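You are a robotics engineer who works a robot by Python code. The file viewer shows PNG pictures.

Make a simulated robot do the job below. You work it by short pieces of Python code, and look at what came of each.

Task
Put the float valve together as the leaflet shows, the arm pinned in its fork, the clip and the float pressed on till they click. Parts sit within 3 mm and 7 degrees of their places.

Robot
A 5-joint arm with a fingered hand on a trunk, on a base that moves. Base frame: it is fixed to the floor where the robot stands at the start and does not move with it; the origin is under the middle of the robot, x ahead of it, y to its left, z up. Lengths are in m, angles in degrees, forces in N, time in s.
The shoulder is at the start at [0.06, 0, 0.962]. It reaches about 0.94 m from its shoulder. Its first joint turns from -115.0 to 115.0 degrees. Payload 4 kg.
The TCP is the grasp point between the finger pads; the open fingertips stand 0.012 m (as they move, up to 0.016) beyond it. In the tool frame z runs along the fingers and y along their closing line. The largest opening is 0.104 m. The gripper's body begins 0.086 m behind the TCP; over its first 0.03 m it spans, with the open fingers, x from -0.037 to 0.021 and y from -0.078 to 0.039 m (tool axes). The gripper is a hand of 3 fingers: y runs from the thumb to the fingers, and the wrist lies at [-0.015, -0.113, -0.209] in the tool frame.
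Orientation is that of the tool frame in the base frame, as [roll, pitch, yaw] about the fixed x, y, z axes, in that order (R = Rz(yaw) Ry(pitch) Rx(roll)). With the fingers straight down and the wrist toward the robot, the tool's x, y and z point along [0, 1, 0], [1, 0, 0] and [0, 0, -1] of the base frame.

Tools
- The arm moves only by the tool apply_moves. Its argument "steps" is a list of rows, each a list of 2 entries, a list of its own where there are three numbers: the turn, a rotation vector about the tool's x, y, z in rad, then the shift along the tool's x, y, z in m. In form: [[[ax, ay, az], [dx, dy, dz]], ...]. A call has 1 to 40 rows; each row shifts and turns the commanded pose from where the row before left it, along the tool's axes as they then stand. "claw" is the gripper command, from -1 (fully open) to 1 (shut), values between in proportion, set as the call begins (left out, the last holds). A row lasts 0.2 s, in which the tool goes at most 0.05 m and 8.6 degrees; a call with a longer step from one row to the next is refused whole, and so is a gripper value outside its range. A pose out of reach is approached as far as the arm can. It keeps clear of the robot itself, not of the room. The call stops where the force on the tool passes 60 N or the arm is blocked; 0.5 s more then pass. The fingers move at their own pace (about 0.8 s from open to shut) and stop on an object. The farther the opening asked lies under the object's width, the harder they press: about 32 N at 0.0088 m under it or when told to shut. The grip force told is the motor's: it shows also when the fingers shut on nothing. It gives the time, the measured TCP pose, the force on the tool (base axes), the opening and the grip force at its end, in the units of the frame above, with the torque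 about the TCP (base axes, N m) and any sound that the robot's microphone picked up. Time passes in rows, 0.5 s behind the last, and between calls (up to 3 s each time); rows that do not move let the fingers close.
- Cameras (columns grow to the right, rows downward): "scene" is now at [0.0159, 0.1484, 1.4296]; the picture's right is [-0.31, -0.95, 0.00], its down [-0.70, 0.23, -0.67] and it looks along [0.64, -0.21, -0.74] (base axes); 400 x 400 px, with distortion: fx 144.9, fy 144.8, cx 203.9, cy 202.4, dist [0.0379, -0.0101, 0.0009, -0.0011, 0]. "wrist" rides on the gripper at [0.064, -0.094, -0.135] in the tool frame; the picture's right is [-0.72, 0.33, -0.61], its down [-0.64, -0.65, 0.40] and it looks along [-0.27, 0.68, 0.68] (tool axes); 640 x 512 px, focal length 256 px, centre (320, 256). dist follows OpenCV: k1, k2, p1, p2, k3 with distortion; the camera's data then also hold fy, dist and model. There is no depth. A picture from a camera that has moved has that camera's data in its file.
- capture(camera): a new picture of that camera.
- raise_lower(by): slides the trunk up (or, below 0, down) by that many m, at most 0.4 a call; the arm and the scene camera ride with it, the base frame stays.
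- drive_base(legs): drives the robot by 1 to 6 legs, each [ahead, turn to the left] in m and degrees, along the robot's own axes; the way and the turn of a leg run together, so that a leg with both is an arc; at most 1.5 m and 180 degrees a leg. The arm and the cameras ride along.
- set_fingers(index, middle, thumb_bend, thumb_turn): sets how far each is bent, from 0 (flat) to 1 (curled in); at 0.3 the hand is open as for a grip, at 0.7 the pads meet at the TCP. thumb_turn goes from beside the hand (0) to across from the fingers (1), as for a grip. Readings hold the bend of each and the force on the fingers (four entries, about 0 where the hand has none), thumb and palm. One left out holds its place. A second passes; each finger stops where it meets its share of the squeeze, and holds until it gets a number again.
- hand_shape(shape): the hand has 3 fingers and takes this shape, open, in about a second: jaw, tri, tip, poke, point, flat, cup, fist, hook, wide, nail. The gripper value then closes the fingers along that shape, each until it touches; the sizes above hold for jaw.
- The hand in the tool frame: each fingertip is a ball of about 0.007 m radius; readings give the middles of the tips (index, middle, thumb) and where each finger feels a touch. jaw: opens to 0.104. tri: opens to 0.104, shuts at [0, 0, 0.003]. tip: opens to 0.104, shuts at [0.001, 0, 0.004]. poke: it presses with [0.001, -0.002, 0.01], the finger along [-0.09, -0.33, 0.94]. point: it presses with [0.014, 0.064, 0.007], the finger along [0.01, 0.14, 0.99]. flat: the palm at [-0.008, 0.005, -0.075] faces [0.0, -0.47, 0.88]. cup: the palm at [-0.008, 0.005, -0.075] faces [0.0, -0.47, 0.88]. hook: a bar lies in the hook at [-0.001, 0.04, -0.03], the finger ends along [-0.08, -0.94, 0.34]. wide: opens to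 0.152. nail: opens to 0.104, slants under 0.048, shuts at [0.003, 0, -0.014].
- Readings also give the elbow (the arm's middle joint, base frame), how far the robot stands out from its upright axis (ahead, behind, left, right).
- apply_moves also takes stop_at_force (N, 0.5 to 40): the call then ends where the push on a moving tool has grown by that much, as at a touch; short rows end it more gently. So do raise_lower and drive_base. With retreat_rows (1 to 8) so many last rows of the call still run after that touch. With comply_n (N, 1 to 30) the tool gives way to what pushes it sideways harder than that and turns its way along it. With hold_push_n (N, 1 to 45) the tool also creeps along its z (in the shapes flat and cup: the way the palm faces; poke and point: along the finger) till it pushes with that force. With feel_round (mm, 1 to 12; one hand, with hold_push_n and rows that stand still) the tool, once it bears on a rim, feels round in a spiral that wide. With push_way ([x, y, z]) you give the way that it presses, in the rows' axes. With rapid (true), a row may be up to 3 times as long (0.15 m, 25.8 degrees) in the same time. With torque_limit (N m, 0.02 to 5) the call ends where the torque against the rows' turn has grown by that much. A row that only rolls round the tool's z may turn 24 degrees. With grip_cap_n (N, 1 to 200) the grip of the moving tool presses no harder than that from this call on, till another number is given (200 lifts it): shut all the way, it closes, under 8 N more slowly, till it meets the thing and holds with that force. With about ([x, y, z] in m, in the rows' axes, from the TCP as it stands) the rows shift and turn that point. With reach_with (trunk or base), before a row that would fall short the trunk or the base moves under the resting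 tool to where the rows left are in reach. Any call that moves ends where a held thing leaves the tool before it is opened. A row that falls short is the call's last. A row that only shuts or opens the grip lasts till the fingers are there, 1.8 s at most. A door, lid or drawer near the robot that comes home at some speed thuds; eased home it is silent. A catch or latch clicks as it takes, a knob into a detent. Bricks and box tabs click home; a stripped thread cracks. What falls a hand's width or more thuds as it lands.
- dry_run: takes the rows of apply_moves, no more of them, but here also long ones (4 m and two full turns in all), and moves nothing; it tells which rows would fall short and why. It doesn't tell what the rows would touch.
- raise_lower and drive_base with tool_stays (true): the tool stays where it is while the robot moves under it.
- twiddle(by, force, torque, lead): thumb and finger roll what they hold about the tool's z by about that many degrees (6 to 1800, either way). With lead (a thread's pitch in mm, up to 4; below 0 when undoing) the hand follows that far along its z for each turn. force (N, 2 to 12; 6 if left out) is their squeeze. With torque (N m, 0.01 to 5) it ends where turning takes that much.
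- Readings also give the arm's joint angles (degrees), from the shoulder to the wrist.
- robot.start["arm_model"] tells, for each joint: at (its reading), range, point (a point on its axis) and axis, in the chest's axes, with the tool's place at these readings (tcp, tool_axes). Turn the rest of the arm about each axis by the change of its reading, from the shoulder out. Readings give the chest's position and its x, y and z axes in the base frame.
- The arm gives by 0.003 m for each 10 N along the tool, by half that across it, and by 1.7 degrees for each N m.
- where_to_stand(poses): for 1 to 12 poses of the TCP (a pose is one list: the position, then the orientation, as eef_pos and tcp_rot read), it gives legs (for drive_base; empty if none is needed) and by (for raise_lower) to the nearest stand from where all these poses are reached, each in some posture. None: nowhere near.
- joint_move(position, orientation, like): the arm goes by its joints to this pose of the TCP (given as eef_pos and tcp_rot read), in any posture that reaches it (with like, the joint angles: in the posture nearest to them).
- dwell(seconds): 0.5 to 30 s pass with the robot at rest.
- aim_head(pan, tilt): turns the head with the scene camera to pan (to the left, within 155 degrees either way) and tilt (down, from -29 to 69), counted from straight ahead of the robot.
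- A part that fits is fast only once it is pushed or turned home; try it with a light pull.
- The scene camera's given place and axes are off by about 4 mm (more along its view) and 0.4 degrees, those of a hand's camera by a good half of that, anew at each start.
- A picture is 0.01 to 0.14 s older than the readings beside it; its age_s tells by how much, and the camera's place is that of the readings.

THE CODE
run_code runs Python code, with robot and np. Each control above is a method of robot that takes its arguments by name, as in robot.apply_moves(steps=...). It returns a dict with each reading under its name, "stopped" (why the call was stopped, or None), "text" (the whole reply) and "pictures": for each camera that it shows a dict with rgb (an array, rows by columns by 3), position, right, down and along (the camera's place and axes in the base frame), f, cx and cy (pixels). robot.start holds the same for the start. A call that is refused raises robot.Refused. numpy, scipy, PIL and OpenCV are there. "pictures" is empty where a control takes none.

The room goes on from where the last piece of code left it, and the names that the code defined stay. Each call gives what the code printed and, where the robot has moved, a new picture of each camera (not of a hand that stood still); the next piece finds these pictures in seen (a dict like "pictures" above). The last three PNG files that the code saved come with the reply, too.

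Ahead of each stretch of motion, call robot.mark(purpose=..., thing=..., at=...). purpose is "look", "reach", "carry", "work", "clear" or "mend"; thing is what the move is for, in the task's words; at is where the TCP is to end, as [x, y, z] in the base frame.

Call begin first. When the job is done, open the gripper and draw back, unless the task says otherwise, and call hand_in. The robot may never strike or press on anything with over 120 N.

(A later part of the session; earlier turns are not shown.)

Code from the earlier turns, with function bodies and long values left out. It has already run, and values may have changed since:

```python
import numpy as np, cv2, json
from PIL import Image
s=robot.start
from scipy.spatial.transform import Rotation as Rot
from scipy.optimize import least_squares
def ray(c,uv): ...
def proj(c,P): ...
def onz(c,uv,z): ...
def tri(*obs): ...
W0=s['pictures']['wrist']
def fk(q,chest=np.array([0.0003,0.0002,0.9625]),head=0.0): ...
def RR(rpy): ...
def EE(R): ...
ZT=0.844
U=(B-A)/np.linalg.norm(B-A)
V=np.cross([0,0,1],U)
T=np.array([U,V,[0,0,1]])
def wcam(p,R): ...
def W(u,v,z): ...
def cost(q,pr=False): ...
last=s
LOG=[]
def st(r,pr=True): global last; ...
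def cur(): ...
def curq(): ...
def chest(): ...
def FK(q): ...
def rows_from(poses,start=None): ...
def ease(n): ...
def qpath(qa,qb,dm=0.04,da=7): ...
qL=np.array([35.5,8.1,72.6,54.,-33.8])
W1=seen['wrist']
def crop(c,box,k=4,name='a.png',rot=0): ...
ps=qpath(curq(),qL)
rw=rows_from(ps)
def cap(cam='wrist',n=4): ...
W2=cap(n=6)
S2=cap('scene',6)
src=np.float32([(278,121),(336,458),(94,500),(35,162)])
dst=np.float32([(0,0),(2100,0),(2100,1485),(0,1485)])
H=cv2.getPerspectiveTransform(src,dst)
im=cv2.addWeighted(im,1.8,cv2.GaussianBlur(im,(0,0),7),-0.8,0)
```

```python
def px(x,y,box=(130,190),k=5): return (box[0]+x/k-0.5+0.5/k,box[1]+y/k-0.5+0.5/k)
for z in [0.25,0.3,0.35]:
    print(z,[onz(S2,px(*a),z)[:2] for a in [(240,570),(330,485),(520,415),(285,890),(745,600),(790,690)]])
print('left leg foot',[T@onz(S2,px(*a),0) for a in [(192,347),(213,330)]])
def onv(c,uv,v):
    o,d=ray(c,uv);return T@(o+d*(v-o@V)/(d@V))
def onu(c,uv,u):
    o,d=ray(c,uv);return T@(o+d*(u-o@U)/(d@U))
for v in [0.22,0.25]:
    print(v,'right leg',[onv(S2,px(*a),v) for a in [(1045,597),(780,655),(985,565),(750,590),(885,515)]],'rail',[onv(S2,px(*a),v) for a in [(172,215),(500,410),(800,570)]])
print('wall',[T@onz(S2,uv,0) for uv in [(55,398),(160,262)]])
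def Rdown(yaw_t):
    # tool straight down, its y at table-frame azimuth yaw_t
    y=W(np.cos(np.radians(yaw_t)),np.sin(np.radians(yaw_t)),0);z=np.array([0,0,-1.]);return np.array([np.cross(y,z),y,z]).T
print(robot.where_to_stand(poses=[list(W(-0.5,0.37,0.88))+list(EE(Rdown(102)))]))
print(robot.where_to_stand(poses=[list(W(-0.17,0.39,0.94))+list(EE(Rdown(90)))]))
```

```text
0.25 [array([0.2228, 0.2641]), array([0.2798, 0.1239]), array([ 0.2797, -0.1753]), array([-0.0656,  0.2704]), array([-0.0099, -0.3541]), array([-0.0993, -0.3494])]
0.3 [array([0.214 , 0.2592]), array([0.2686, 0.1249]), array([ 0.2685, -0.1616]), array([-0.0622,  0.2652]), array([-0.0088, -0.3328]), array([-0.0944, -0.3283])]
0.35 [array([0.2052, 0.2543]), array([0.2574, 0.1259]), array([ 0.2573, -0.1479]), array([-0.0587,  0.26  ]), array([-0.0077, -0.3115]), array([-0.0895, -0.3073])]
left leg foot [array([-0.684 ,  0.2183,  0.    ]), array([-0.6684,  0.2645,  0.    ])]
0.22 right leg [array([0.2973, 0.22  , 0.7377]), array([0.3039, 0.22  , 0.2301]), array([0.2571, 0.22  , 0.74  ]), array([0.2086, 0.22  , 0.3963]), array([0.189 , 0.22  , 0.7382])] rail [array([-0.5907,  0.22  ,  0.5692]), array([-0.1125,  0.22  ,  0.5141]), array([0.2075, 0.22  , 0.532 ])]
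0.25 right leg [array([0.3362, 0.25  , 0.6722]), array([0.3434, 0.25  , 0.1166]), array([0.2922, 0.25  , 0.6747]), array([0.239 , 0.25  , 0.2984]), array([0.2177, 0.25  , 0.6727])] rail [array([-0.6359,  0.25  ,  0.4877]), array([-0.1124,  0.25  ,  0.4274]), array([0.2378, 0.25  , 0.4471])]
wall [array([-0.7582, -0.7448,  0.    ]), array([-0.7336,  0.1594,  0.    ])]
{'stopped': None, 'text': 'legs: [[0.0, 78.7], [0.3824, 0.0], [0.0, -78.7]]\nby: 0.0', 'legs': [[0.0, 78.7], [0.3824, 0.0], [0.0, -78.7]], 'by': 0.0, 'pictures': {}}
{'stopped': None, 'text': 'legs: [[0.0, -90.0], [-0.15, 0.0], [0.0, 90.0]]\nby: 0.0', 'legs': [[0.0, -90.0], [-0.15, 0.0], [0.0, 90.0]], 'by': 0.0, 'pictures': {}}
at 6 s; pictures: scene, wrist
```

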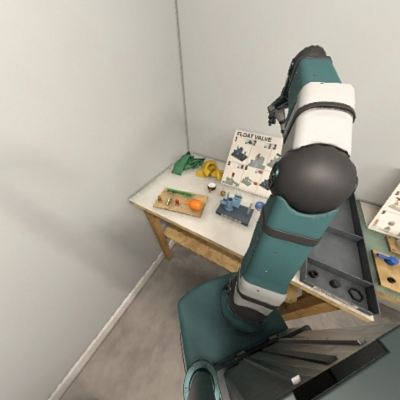

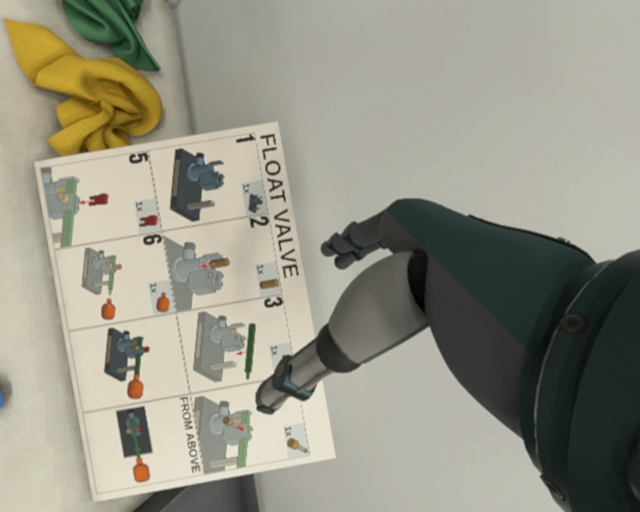

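```python
RT=np.array([0,0.6018,0.7986]);WT=np.array([-0.0154,-0.113,-0.209])
def shoulder():
    c,h=chest();return c+Rot.from_euler('z',h,degrees=True).apply([0.06,0,0])
RD=np.array([[0,1,0],[1,0,0],[0,0,-1.]]).T
def pose(p,tilt=0,roll=0,sh=None):
    sh=shoulder() if sh is None else sh
    p=np.array(p,float);M=Rot.from_euler('y',-tilt,degrees=True).as_matrix()@RD@Rot.from_rotvec(RT*np.radians(roll)).as_matrix()
    az=np.arctan2(*(p-sh)[1::-1])
    for i in range(30):
        R=Rot.from_euler('z',az).as_matrix()@M;w=p+R@WT-sh;az=np.arctan2(w[1],w[0])
    return p,R
def unpose(p,R,sh=None):
    r=least_squares(lambda x:Rot.from_matrix(pose(p,x[0],x[1],sh)[1].T@R).as_rotvec(),[0,curq()[4]])
    return r.x[0],r.x[1],np.degrees(np.linalg.norm(r.fun))
for l in LOG+[s]: print(unpose(np.array(l['eef_pos']),RR(l['tcp_rot'])),l['joint angles'])
def path(wps,dm=0.04,da=7,smooth=True):
    """wps: list of (p,tilt,roll); a flowing path through them from where the tool is"""
    p,R=cur();t,ro,_=unpose(p,R)
    X=np.array([list(p)+[t,ro]]+[list(a)+[b,c] for a,b,c in wps])
    d=np.maximum(np.linalg.norm(np.diff(X[:,:3],axis=0),axis=1)/dm,np.linalg.norm(np.diff(X[:,3:],axis=0),axis=1)/da)+1e-6
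    sp=np.r_[0,np.cumsum(d)]
    from scipy.interpolate import PchipInterpolator,interp1d
    f=PchipInterpolator(sp,X) if (smooth and len(X)>2) else interp1d(sp,X,axis=0)
    for n in range(max(1,int(sp[-1])),120):
        ps=[pose(x[:3],x[3],x[4]) for x in f(np.clip(ease(n),0,1)*sp[-1])]
        rw=rows_from(ps)
        if max(np.linalg.norm(r[1]) for r in rw)<=dm*1.1 and max(np.degrees(np.linalg.norm(r[0])) for r in rw)<=da*1.1: return ps
def go(wps,mark=None,dm=0.04,da=7,smooth=True,dry=True,**kw):
    ps=path(wps,dm,da,smooth);rw=rows_from(ps)
    if dry:
        tx=robot.dry_run(steps=rw)['text']
        if not tx.startswith('every row'): print(tx);return None
    if mark: robot.mark(purpose=mark[0],thing=mark[1],at=ps[-1][0].tolist())
    r=st(robot.apply_moves(steps=rw,**kw));print(' rows',len(rw),'err mm',(T@(np.array(r['eef_pos'])-ps[-1][0])*1000).round(1),'deg',np.degrees(Rot.from_matrix(ps[-1][1].T@RR(r['tcp_rot'])).as_rotvec()).round(1));return r
def px2(x,y): return px(x,y,(140,170),10)
VP=[onz(S2,px2(*a),ZT+.015) for a in [(760,410),(1078,545),(1138,400)]]
print([T@a for a in VP])
vm=(VP[0]@V+VP[2]@V)/2
for n,a in dict(bore=(903,290),stop=(885,225),forkF=(975,275),posttop=(1115,338),postbot=(1075,452)).items(): print(n,onv(S2,px2(*a),vm))
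PTS=[W(-.235,vm,.92),W(-.255,vm,.95),W(-.2,vm,.94),W(-.135,vm,.92)]
for pp,t,ro in [(W(-.15,.47,1.0),0,0),(W(-.15,.47,1.0),10,-15),(W(-.27,.38,1.0),10,15),(W(-.27,.38,1.0),10,0),(W(-.30,.36,1.0),0,15),(W(-.2,.38,1.0),15,0)]:
    p,R=pose(pp,t,ro);c=wcam(p,R);print(T@pp,t,ro,T@c['position'],proj(c,PTS).round().tolist())
```

```text
(np.float64(1.9245319137641115), np.float64(-18.170715559331697), np.float64(0.0012896178274174424)) [-2.1, 5.0, 0.0, 84.0, 0.0, 52.1, -18.1]
(np.float64(8.076801842374916), np.float64(-33.72943567624298), np.float64(0.07369828839431042)) [35.6, 8.4, 0.0, 72.5, 0.0, 54.0, -33.6]
(np.float64(0.001828276335777942), np.float64(0.7265182641259037), np.float64(0.04552541335145952)) [-35.3, 28.9, 0.0, 38.5, 0.0, 75.6, 0.7]
[array([-0.2825,  0.3369,  0.859 ]), array([-0.1174,  0.3349,  0.859 ]), array([-0.1172,  0.4347,  0.859 ])]
bore [-0.2342  0.3858  0.9261]
stop [-0.2483  0.3858  0.9627]
forkF [-0.2025  0.3858  0.9519]
posttop [-0.1355  0.3858  0.9443]
postbot [-0.135   0.3858  0.8607]
[-0.15  0.47  1.  ] 0 0 [-0.1938  0.3634  1.1355] [[79.0, 329.0], [49.0, 289.0], [124.0, 365.0], [193.0, 438.0]]
[-0.15  0.47  1.  ] 10 -15 [-0.183   0.3299  1.1044] [[58.0, 272.0], [55.0, 213.0], [101.0, 319.0], [143.0, 432.0]]
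[-0.27  0.38  1.  ] 10 15 [-0.2693  0.2576  1.129 ] [[299.0, 377.0], [298.0, 346.0], [340.0, 402.0], [383.0, 469.0]]
[-0.27  0.38  1.  ] 10 0 [-0.2638  0.2461  1.1168] [[276.0, 379.0], [285.0, 346.0], [311.0, 414.0], [336.0, 499.0]]
[-0.3   0.36  1.  ] 0 15 [-0.3024  0.2577  1.1454] [[332.0, 377.0], [336.0, 353.0], [368.0, 408.0], [400.0, 471.0]]
[-0.2   0.38  1.  ] 15 0 [-0.2116  0.2378  1.1062] [[229.0, 314.0], [233.0, 277.0], [266.0, 338.0], [299.0, 411.0]]
at 6 s; pictures: none, as the robot has not moved
```

```python
r=go([(W(-.16,.46,1.005),3,0)],('look','valve body'))
W3=cap(n=6)
crop(W3,(0,220,260,512),4,'a.png')
```

```text
t 7.9 stop None pos [0.4308, -0.2262, 1.0066] uvz [-0.1581  0.4602  1.0066] rot [176.9, 0.0, 56.6] F [0.4, 0.2, 0.0] Tq [0.01, 0.02, -0.01] open 0.1038 grip 0.1 q [33.3, -12.3, 123.2, 28.9, 0.1] chest [0.0003, -0.0, 0.9625]
 rows 7 err mm [1.9 0.2 1.6] deg [-0.1 -0.   0.2]
at 8 s; pictures: scene, wrist, a.png
```

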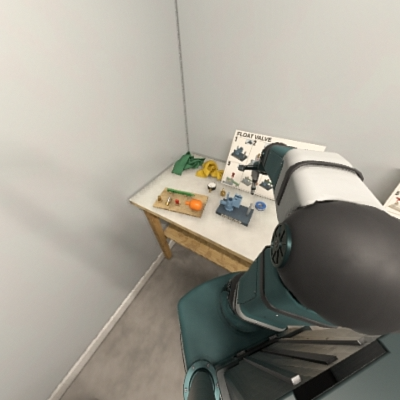

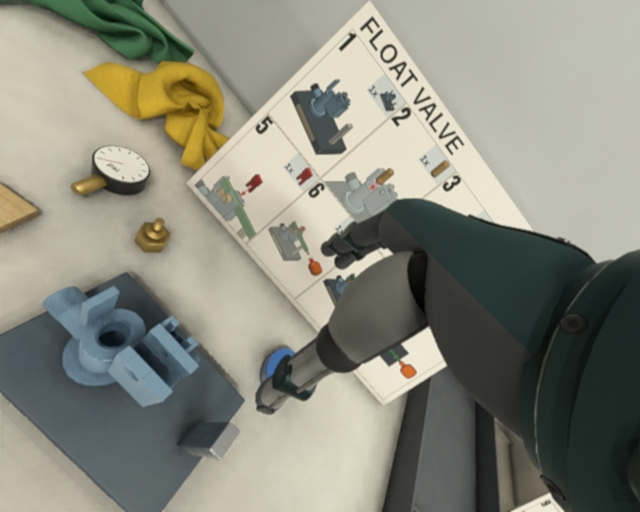

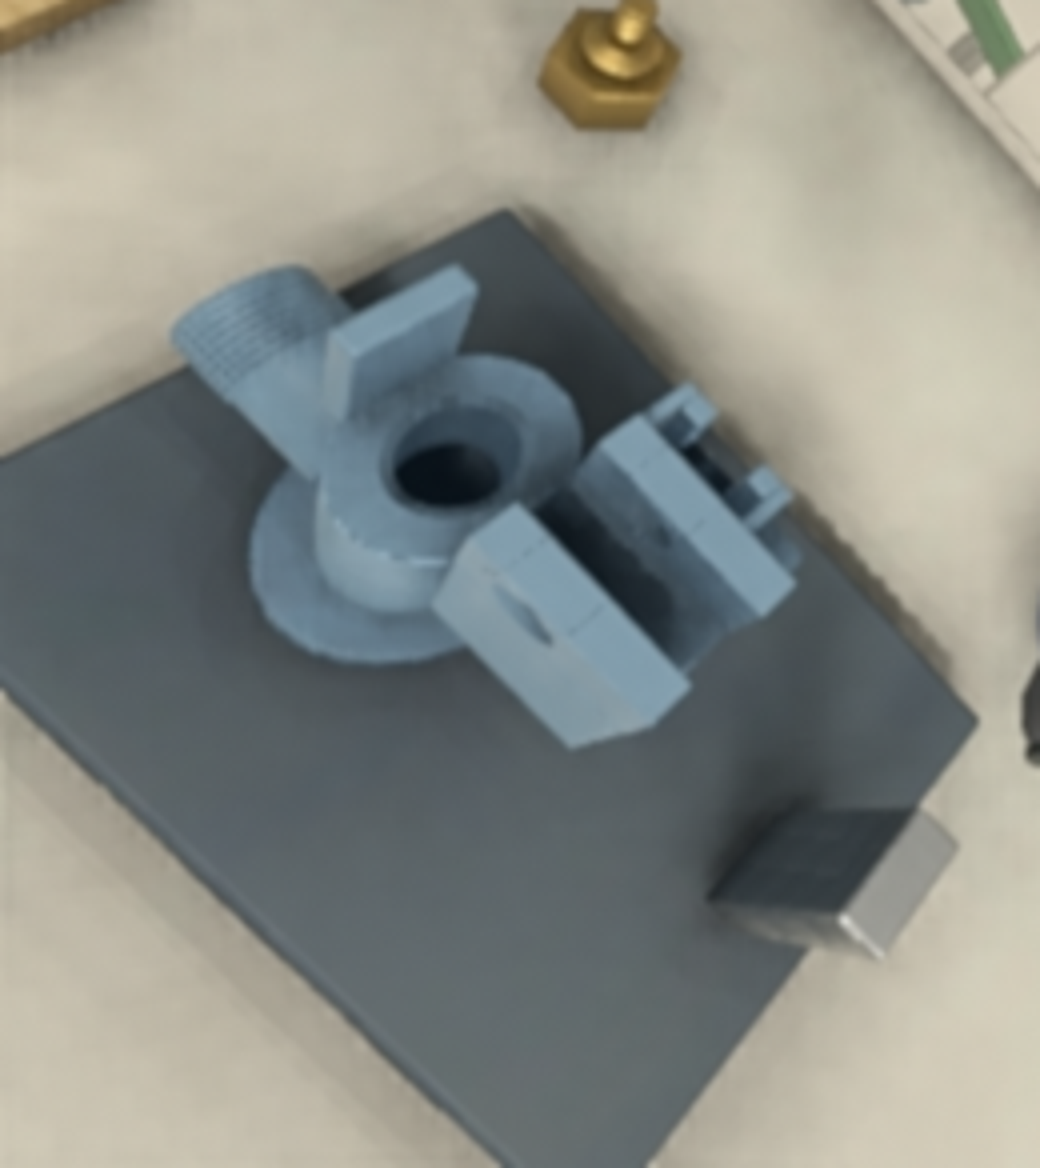

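```python
r=go([(W(-.25,.38,1.005),12,0)],('look','valve body'))
W4=cap(n=6)
crop(W4,(160,290,400,512),5,'a.png')
```

```text
would fall short: row 2, 3, 4 (row 2: joint 2 at its end (1 is at the shoulder); short by 0.005 m and 1.0 degrees; the last pose is in reach with the trunk moved by 0.1 m; with reach_with the robot looks for a place from which the rows are in reach)
fingertips at the last pose, as now bent (base frame): [[0.5, -0.114, 1.014], [0.496, -0.131, 1.014], [0.389, -0.086, 0.991]]
at 8 s; pictures: scene, wrist, a.png
```

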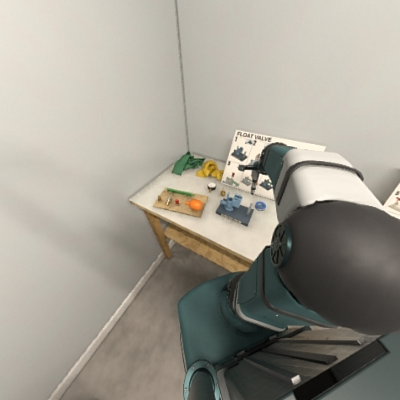

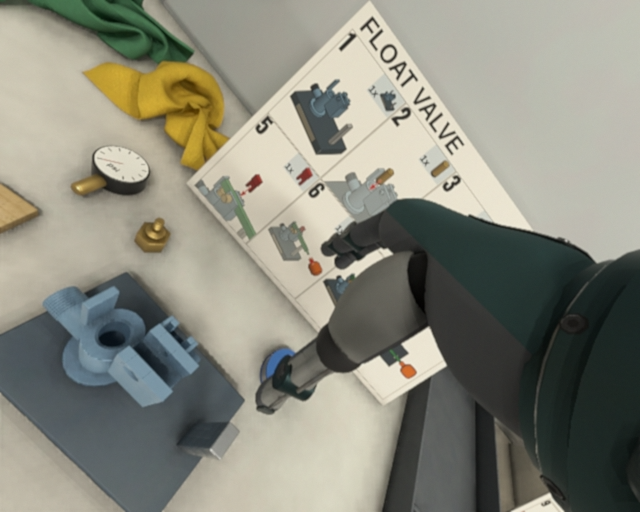

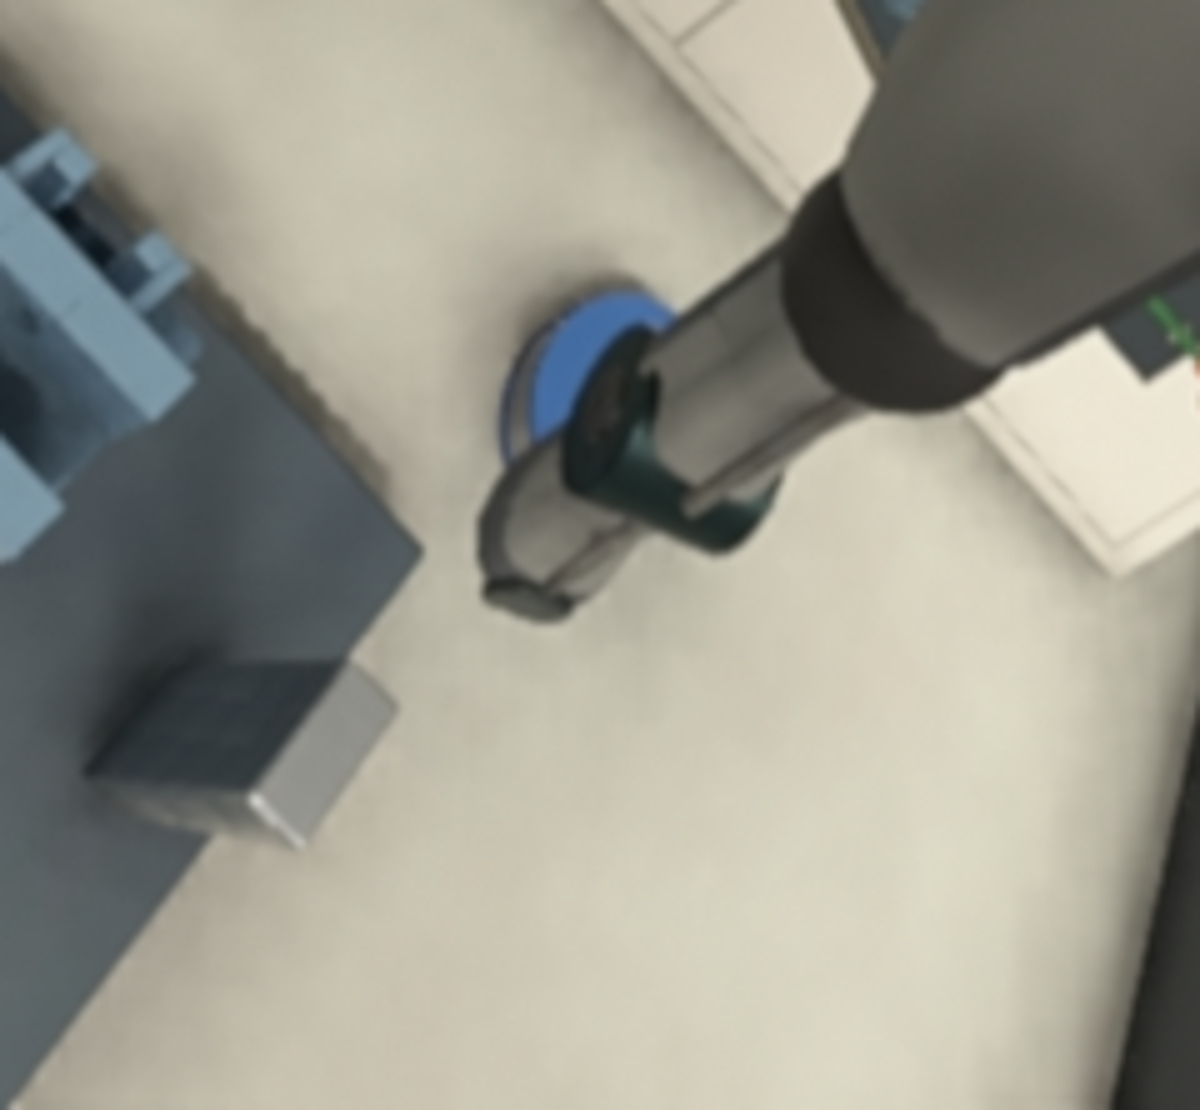

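```python
def ik(p,R,c=None,h=None):
    if c is None: c,h=chest()
    def f(q):
        a,b,_=fk(q,c,h);return np.r_[(a-p)*10,Rot.from_matrix(b.T@R).as_rotvec()]
    r=least_squares(f,[20,0,100,40,0]);return r.x.round(1)
for pp,t,ro in [(W(-.28,.385,1.005),6,0),(W(-.28,.385,1.005),10,5),(W(-.27,.40,1.005),10,0),(W(-.234,.386,0.99),0,0),(W(-.234,.386,0.95),0,0),(W(-.57,.27,0.89),0,0)]:
    p,R=pose(pp,t,ro);c=wcam(p,R);print(T@pp,t,ro,T@c['position'],proj(c,PTS).round().tolist(),ik(p,R))
```

```text
[-0.28   0.385  1.005] 6 0 [-0.2764  0.2583  1.1298] [[275.0, 388.0], [284.0, 358.0], [308.0, 427.0], [331.0, 510.0]] [ 14.2 -16.6 128.4  25.2   0. ]
[-0.28   0.385  1.005] 10 5 [-0.2743  0.2548  1.126 ] [[282.0, 395.0], [289.0, 363.0], [320.0, 430.0], [352.0, 511.0]] [ 14.6 -18.6 131.9  19.7   5. ]
[-0.27   0.4    1.005] 10 0 [-0.2671  0.266   1.1218] [[256.0, 394.0], [264.0, 360.0], [292.0, 432.0], [320.0, 521.0]] [ 16.5 -17.2 130.6  19.6   0. ]
[-0.234  0.386  0.99 ] 0 0 [-0.2492  0.2718  1.1255] [[263.0, 327.0], [269.0, 297.0], [296.0, 360.0], [321.0, 432.0]] [ 20.  -16.9 129.   30.9   0. ]
[-0.234  0.386  0.95 ] 0 0 [-0.2492  0.2718  1.0855] [[288.0, 316.0], [297.0, 279.0], [327.0, 353.0], [354.0, 436.0]] [ 20.  -14.3 133.7  23.6   0. ]
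[-0.57  0.27  0.89] 0 0 [-0.5111  0.1709  1.0255] [[917.0, 2172.0], [1215.0, 2506.0], [2382.0, 6559.0], [-5994.0, -24830.0]] [-18.4  19.3 105.4  18.3   0. ]
at 8 s; pictures: none, as the robot has not moved
```

```python
r=go([(W(-.255,.405,1.0),3,0)],('look','valve body'))
W4=cap(n=6)
crop(W4,(140,280,380,512),5,'a.png')
```

```text
t 9.3 stop None pos [0.4644, -0.1186, 1.0] uvz [-0.2564  0.405   1.    ] rot [176.9, 0.1, 71.6] F [-0.5, 0.3, 0.3] Tq [-0.01, 0.0, 0.01] open 0.1038 grip 0.0 q [18.5, -14.1, 126.1, 27.8, -0.2] chest [0.0003, 0.0001, 0.9625]
 rows 4 err mm [-1.4 -0.   0. ] deg [-0.1 -0.1 -0.2]
at 9 s; pictures: scene, wrist, a.png
```

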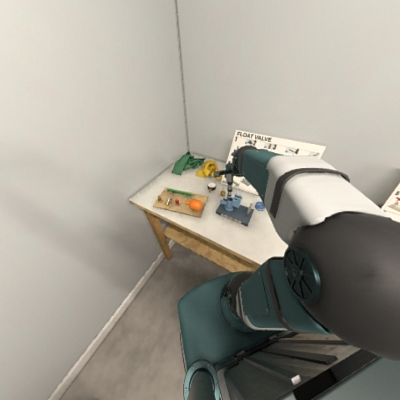

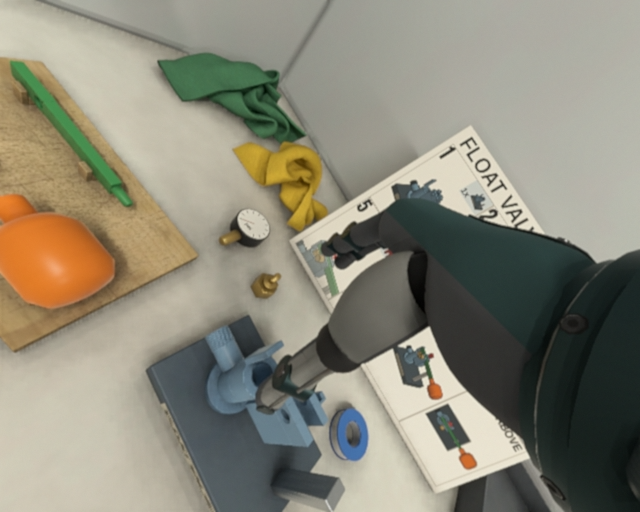

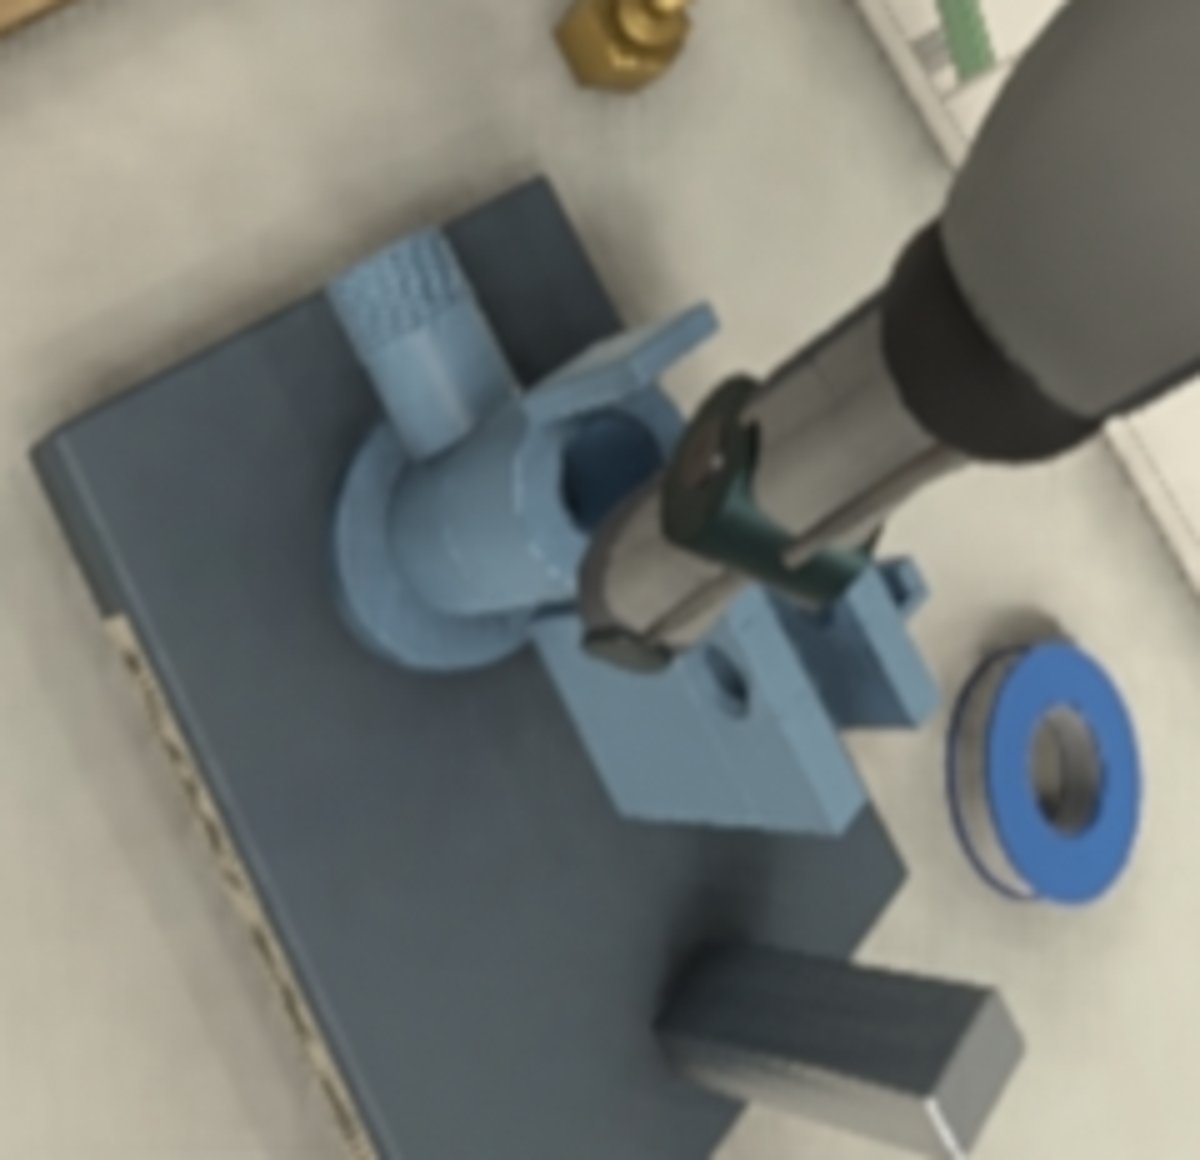

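```python
def P_(box,k): return lambda x,y:(box[0]+x/k,box[1]+y/k)
a3=P_((0,220),4);a4=P_((140,280),5);a1=P_((0,180),4)
OBS={'stopFL':[(W3,a3(333,335)),(W4,a4(633,357))],'stopFR':[(W3,a3(352,355)),(W4,a4(645,378))],'stopBL':[(W3,a3(457,265)),(W4,a4(708,300))],'stopBR':[(W3,a3(476,285)),(W4,a4(720,322))],
'fcRF':[(W3,a3(650,722)),(W4,a4(842,833))],'fcRB':[(W3,a3(690,686)),(W4,a4(866,800))],'bcRF':[(W3,a3(762,615)),(W4,a4(920,727))],'bcRB':[(W3,a3(795,583)),(W4,a4(941,697))],
'postLF':[(W3,a3(838,918)),(W4,a4(928,1098))],'postRF':[(W3,a3(880,957)),(W4,a4(958,1158))],'postRB':[(W3,a3(957,847)),(W4,a4(1026,1047))],'postLB':[(W3,a3(920,808)),(W4,a4(993,988))],
'postbLF':[(W3,a3(708,897)),(W4,a4(655,1025))],
'plBL':[(W3,a3(508,208)),(W4,a4(543,175))],'plBR':[(W3,a3(978,720)),(W4,a4(908,875))],'hole':[(W3,a3(525,613)),(W4,a4(728,681))],'fcbot':[(W3,a3(571,748)),(W4,a4(622,815))],'fcbotL':[(W3,a3(433,605)),(W4,a4(527,627))],
'boardBR':[(W1,(168,414)),(W3,(40.5,212)),(W4,(198,257))],'gauge':[(W1,(233,396.5)),(W3,(121.5,163.5)),(W4,(253.5,224))]}
for k,o in OBS.items():
    P,e=tri(*o);print(k,T@P,e)
for c,l in [(W1,LOG[0]),(W2,LOG[1]),(W3,LOG[2]),(W4,LOG[3])]:
    R=RR(l['tcp_rot']);print(R.T@(c['position']-l['eef_pos']),R.T@c['along'])
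crop(W4,(0,40,220,360),4,'a.png')
```

```text
stopFL [-0.2437  0.3803  0.9644] [array([0., 0.]), array([ 0., -0.])]
stopFR [-0.2404  0.3804  0.9643] [array([ 0.1, -0.2]), array([-0. ,  0.1])]
stopBL [-0.2443  0.3958  0.9637] [array([-0.1,  0.5]), array([ 0.1, -0.4])]
stopBR [-0.2406  0.3959  0.9635] [array([-0.1,  0.4]), array([ 0.1, -0.3])]
fcRF [-0.1786  0.376   0.9636] [array([-0.1,  0.8]), array([ 0.1, -0.7])]
fcRB [-0.1781  0.382   0.9623] [array([-0.1,  0.8]), array([ 0.1, -0.8])]
bcRF [-0.1784  0.3941  0.9627] [array([-0. ,  0.2]), array([ 0. , -0.2])]
bcRB [-0.1782  0.4003  0.9617] [array([-0. ,  0.4]), array([ 0. , -0.4])]
postLF [-0.1355  0.3795  0.9444] [array([ 0. , -0.2]), array([-0. ,  0.2])]
postRF [-0.1258  0.3802  0.9428] [array([ 0. , -0.4]), array([-0. ,  0.3])]
postRB [-0.1261  0.3968  0.9441] [array([0. , 0.2]), array([-0. , -0.3])]
postLB [-0.135   0.3969  0.9434] [array([0. , 0.2]), array([-0. , -0.3])]
postbLF [-0.1354  0.3801  0.8698] [array([ 0., -0.]), array([ 0. , -0.1])]
plBL [-0.2765  0.4388  0.8667] [array([-0.1,  0.3]), array([ 0.1, -0.3])]
plBR [-0.1118  0.438   0.8672] [array([0. , 0.3]), array([ 0. , -0.4])]
hole [-0.2003  0.3758  0.9559] [array([-0.2,  0.8]), array([ 0.1, -0.7])]
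fcbot [-0.1786  0.3765  0.905 ] [array([0., 0.]), array([ 0. , -0.1])]
fcbotL [-0.2115  0.3763  0.906 ] [array([-0.2,  0.7]), array([ 0.2, -0.6])]
boardBR [-0.3632  0.426   0.852 ] [array([-1.2, -0. ]), array([0.7, 0.1]), array([ 0.9, -0.6])]
gauge [-0.3819  0.5054  0.8709] [array([-0.4, -0. ]), array([0.4, 0.4]), array([ 0.3, -0.4])]
[ 0.0634 -0.0949 -0.1353] [-0.2687  0.6842  0.678 ]
[ 0.0637 -0.0948 -0.1364] [-0.2671  0.6841  0.6788]
[ 0.0648 -0.0945 -0.136 ] [-0.268   0.6831  0.6795]
[ 0.063  -0.0955 -0.1338] [-0.267   0.6861  0.6768]
at 9 s; pictures: a.png
```

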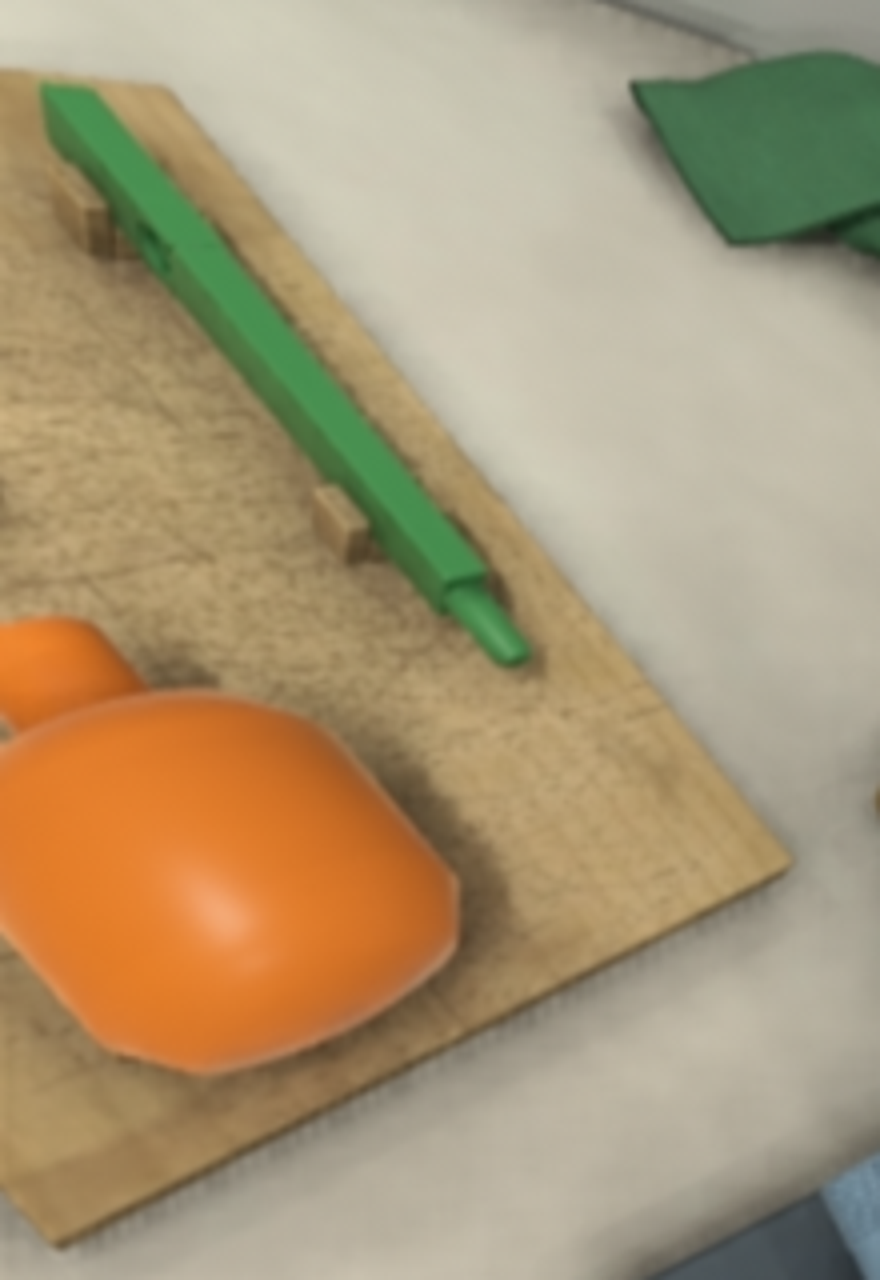

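```python
c=robot.capture(camera='wrist');print(c.keys());print(c['text']);print(last['eef_pos'],last['tcp_rot']);print({k:v for k,v in c['pictures']['wrist'].items() if k!='rgb'})
b4=P_((0,40),4)
OBS2={'armLF':[(W1,a1(600,218)),(W4,b4(42,85))],'armLB':[(W1,a1(634,222)),(W4,b4(93,88))],'armRF':[(W1,a1(577,645)),(W4,b4(445,583))],'armRB':[(W1,a1(612,643)),(W4,b4(487,572))],'armtip':[(W1,a1(579,712)),(W4,b4(515,657))],
'boardBL':[(W1,a1(700,181)),(W4,b4(168,87))],'boardFL':[(W1,a1(117,59)),(W0,(222,442))],'plungertop':[(W1,a1(318,135)),(W0,(250,463.5))]}
for k,o in OBS2.items():
    P,e=tri(*o);print(k,T@P,e)
for z in [0.86,0.87,0.88]:
    print(z,[T@onz(W1,a1(*a),z) for a in [(152,312),(238,313),(415,313),(265,488)]])
```

```text
dict_keys(['stopped', 'text', 'taken', 'pictures'])
taken
[0.4644, -0.1186, 1.0] [176.9, 0.1, 71.6]
{'position': array([ 0.387 , -0.0262,  1.1283]), 'right': array([ 0.05  , -0.7736,  0.6316]), 'down': array([-0.7982, -0.411 , -0.4402]), 'along': array([ 0.6002, -0.4822, -0.6382]), 'f': 255.9, 'cx': 320.0, 'cy': 256.0, 'age_s': 0.038}
armLF [-0.5783  0.3375  0.8814] [array([0.3, 0.1]), array([-0.5, -0. ])]
armLB [-0.5811  0.3466  0.8813] [array([-0.2, -0.1]), array([0.5, 0.1])]
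armRF [-0.4443  0.3687  0.8781] [array([-0.7, -0.1]), array([ 1., -0.])]
armRB [-0.4457  0.3774  0.88  ] [array([-0.6, -0.1]), array([ 0.9, -0. ])]
armtip [-0.426   0.3765  0.8729] [array([-0.2, -0. ]), array([ 0.3, -0. ])]
boardBL [-0.6182  0.3679  0.8578] [array([-0.3, -0.1]), array([0.6, 0.1])]
boardFL [-0.5863  0.2195  0.8537] [array([-1.5,  0.4]), array([ 0.8, -0.6])]
plungertop [-0.5714  0.2639  0.8817] [array([-2. ,  0.7]), array([ 1.2, -0.9])]
0.86 [array([-0.5181,  0.2518,  0.86  ]), array([-0.5235,  0.2672,  0.86  ]), array([-0.5368,  0.3035,  0.86  ]), array([-0.4779,  0.2885,  0.86  ])]
0.87 [array([-0.5153,  0.2523,  0.87  ]), array([-0.5205,  0.2673,  0.87  ]), array([-0.5335,  0.3027,  0.87  ]), array([-0.4761,  0.2881,  0.87  ])]
0.88 [array([-0.5124,  0.2528,  0.88  ]), array([-0.5175,  0.2674,  0.88  ]), array([-0.5302,  0.3018,  0.88  ]), array([-0.4742,  0.2876,  0.88  ])]
at 9 s; pictures: none, as the robot has not moved
```

```python
r=st(robot.dwell(seconds=0.5))
c=robot.capture(camera='wrist')['pictures']['wrist']
R=RR(r['tcp_rot']);print(c['position'],R.T@(c['position']-r['eef_pos']),R.T@np.array([c['right'],c['down'],c['along']]).T)
print(FK(curq())[0])
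```

```text
t 9.8 stop None pos [0.465, -0.1182, 0.9995] uvz [-0.2571  0.4051  0.9995] rot [176.9, 0.0, 71.5] F [0.2, 0.0, 0.7] Tq [0.0, 0.02, 0.0] open 0.1038 grip 0.0 q [18.4, -14.1, 126.1, 27.8, -0.1] chest [0.0003, 0.0001, 0.9625]
[ 0.3872 -0.0258  1.1284] [ 0.0629 -0.096  -0.1343] [[-0.7185 -0.6425 -0.2662]
 [ 0.3264 -0.6495  0.6866]
 [-0.614   0.4065  0.6765]]
[ 0.4648 -0.1188  1.    ]
at 10 s; pictures: scene, wrist
```

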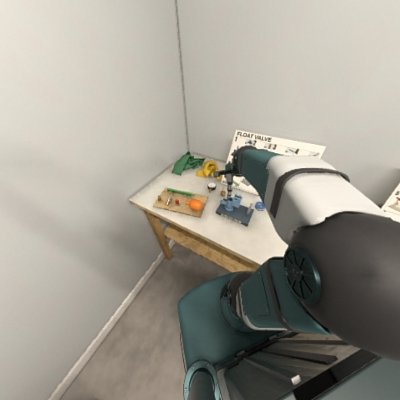

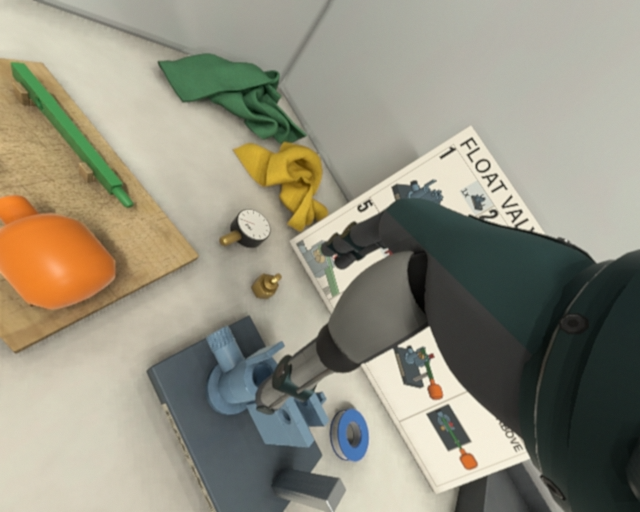

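```python
W4b=cap(n=4)
print('bore',[T@onz(W3,a3(452,460),z) for z in (0.925,0.93,0.935)])
print('bore4',T@tri((W3,a3(385,455)),(W4,a4(563,470)))[0])
def azi(v): v=T@v;return np.degrees(np.arctan2(v[1],v[0]))
for t,ro in [(0,0),(1,15),(2,20),(3,25)]:
    p,R=pose(W(-.228,.388,.96),t,ro);print(t,ro,azi(R[:,1]),T@R[:,1],T@R[:,2],ik(p,R))
robot.mark(purpose='reach',thing='plunger',at=W(-.571,.264,.89).tolist())
r=st(robot.hand_shape(shape='tip'));print(r['fingertips'],r['bend'])
r=go([(W(-.43,.32,.975),2,10)],('reach','plunger'),claw=0.3);print(r['fingertips'],r['bend'])
W5=cap(n=6)
```

```text
bore [array([-0.2274,  0.388 ,  0.925 ]), array([-0.2267,  0.387 ,  0.93  ]), array([-0.226,  0.386,  0.935])]
bore4 [-0.2323  0.3808  0.9316]
0 0 115.71680506263326 [-0.4339  0.9009  0.    ] [ 0.  0. -1.] [ 20.9 -15.2 132.7  25.5   0. ]
1 15 102.52068414420627 [-0.2168  0.9762  0.0007] [-0.1557 -0.0339 -0.9872] [ 22.1 -16.3 134.5  23.8  15.1]
2 20 98.2247126557168 [-0.1431  0.9897  0.0046] [-0.2137 -0.0264 -0.9766] [ 22.5 -17.  135.7  22.3  20.1]
3 25 94.00702612763135 [-0.0699  0.9975  0.0042] [-0.2713 -0.0149 -0.9624] [ 22.9 -17.8 137.   20.8  25.1]
t 10.7 stop None pos [0.465, -0.1183, 0.9995] uvz [-0.2571  0.4051  0.9995] rot [176.9, 0.0, 71.5] F [0.6, 0.0, 0.6] Tq [0.04, -0.01, -0.01] open 0.1032 grip 0.1 q [18.4, -14.1, 126.1, 27.8, -0.1] chest [0.0003, 0.0001, 0.9625]
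[[0.0011, 0.058, 0.0036], [-0.009, -0.0037, -0.0423], [-0.0002, -0.0593, 0.0021]] [0.31, 0.9, 0.3, 0.97]
t 12.6 stop None pos [0.5313, 0.0646, 0.9737] uvz [-0.4308  0.3176  0.9737] rot [178.4, -6.4, 87.1] F [-0.4, 0.0, -0.2] Tq [-0.02, 0.02, 0.0] open 0.0361 grip 0.0 q [-5.1, -3.2, 119.9, 24.3, 10.2] chest [0.0003, 0.0001, 0.9625]
 rows 6 err mm [-0.8 -2.4 -1.3] deg [-0.   0.1  0. ]
[[-0.0001, 0.024, 0.0042], [-0.0087, -0.0039, -0.0466], [0.0002, -0.0256, 0.0032]] [0.56, 0.93, 0.56, 1.0]
at 13 s; pictures: scene, wrist
```

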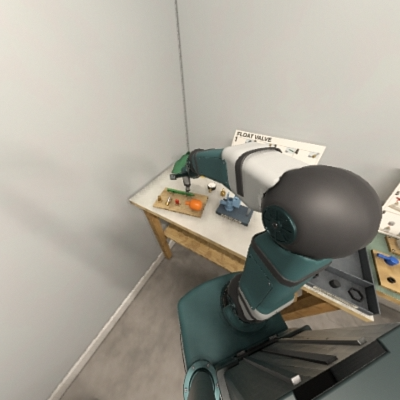

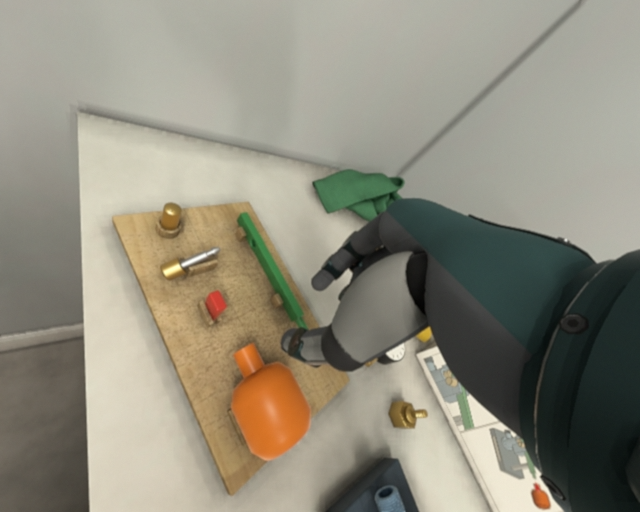

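```python
crop(W5,(140,190,280,340),8,'a.png')
crop(W1,(25,195,165,335),8,'b.png')
```

```text
at 13 s; pictures: a.png, b.png
```

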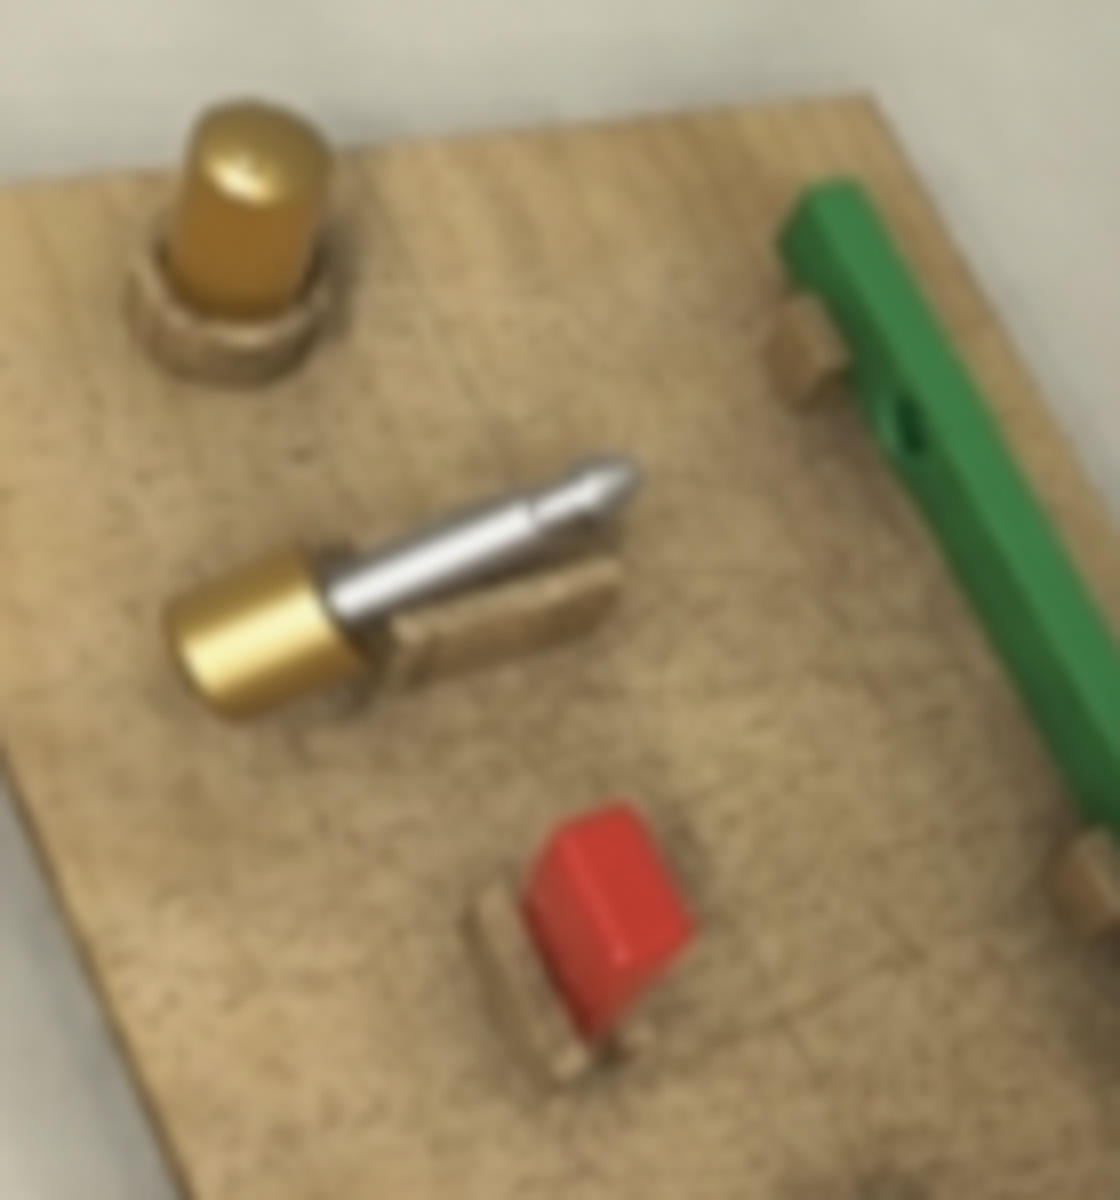

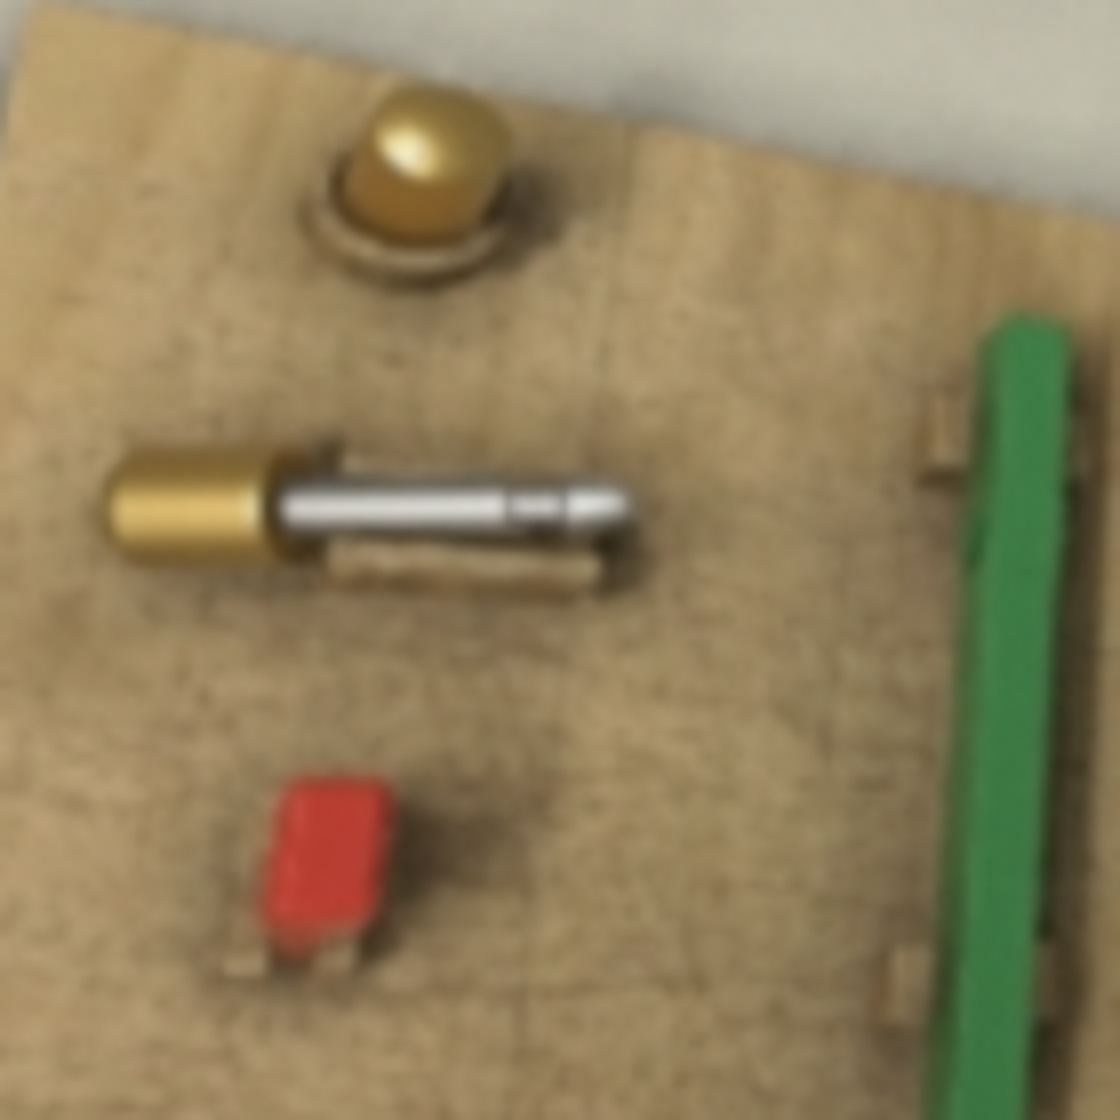

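```python
a5=P_((140,190),8);b1=P_((25,195),8)
for k,o in {'pl':[(W1,b1(440,143)),(W5,a5(258,160)),(W0,(250,463.5))],'pintip':[(W1,b1(636,506)),(W5,a5(638,472))],'clipRF':[(W1,b1(270,905)),(W5,a5(620,962))],'clipLB':[(W1,b1(392,776)),(W5,a5(630,800))]}.items():
    P,e=tri(*o);print(k,T@P,e)
r=go([(W(-.570,.265,.925),0,0)],('reach','plunger'))
W6=cap(n=6)
crop(W6,(220,240,400,420),6,'a.png')
```

```text
pl [-0.5717  0.2632  0.8867] [array([-2.5, -0.6]), array([-0.6,  1.9]), array([ 2.3, -0.8])]
pintip [-0.53    0.3019  0.8827] [array([-0.2, -0.4]), array([0.4, 0.4])]
clipRF [-0.4653  0.2841  0.8892] [array([0. , 0.3]), array([-0.2, -0.3])]
clipLB [-0.484   0.2895  0.8881] [array([-0., -0.]), array([0., 0.])]
t 14.0 stop None pos [0.5963, 0.1989, 0.9279] uvz [-0.5702  0.2645  0.9279] rot [-179.9, 0.0, 108.9] F [-0.4, 0.8, -0.2] Tq [-0.01, 0.02, 0.01] open 0.0362 grip 0.0 q [-18.9, 16.3, 102.7, 24.1, -0.2] chest [0.0002, 0.0001, 0.9625]
 rows 5 err mm [-0.2 -0.5  2.9] deg [ 0.1 -0.  -0.1]
at 14 s; pictures: scene, wrist, a.png
```

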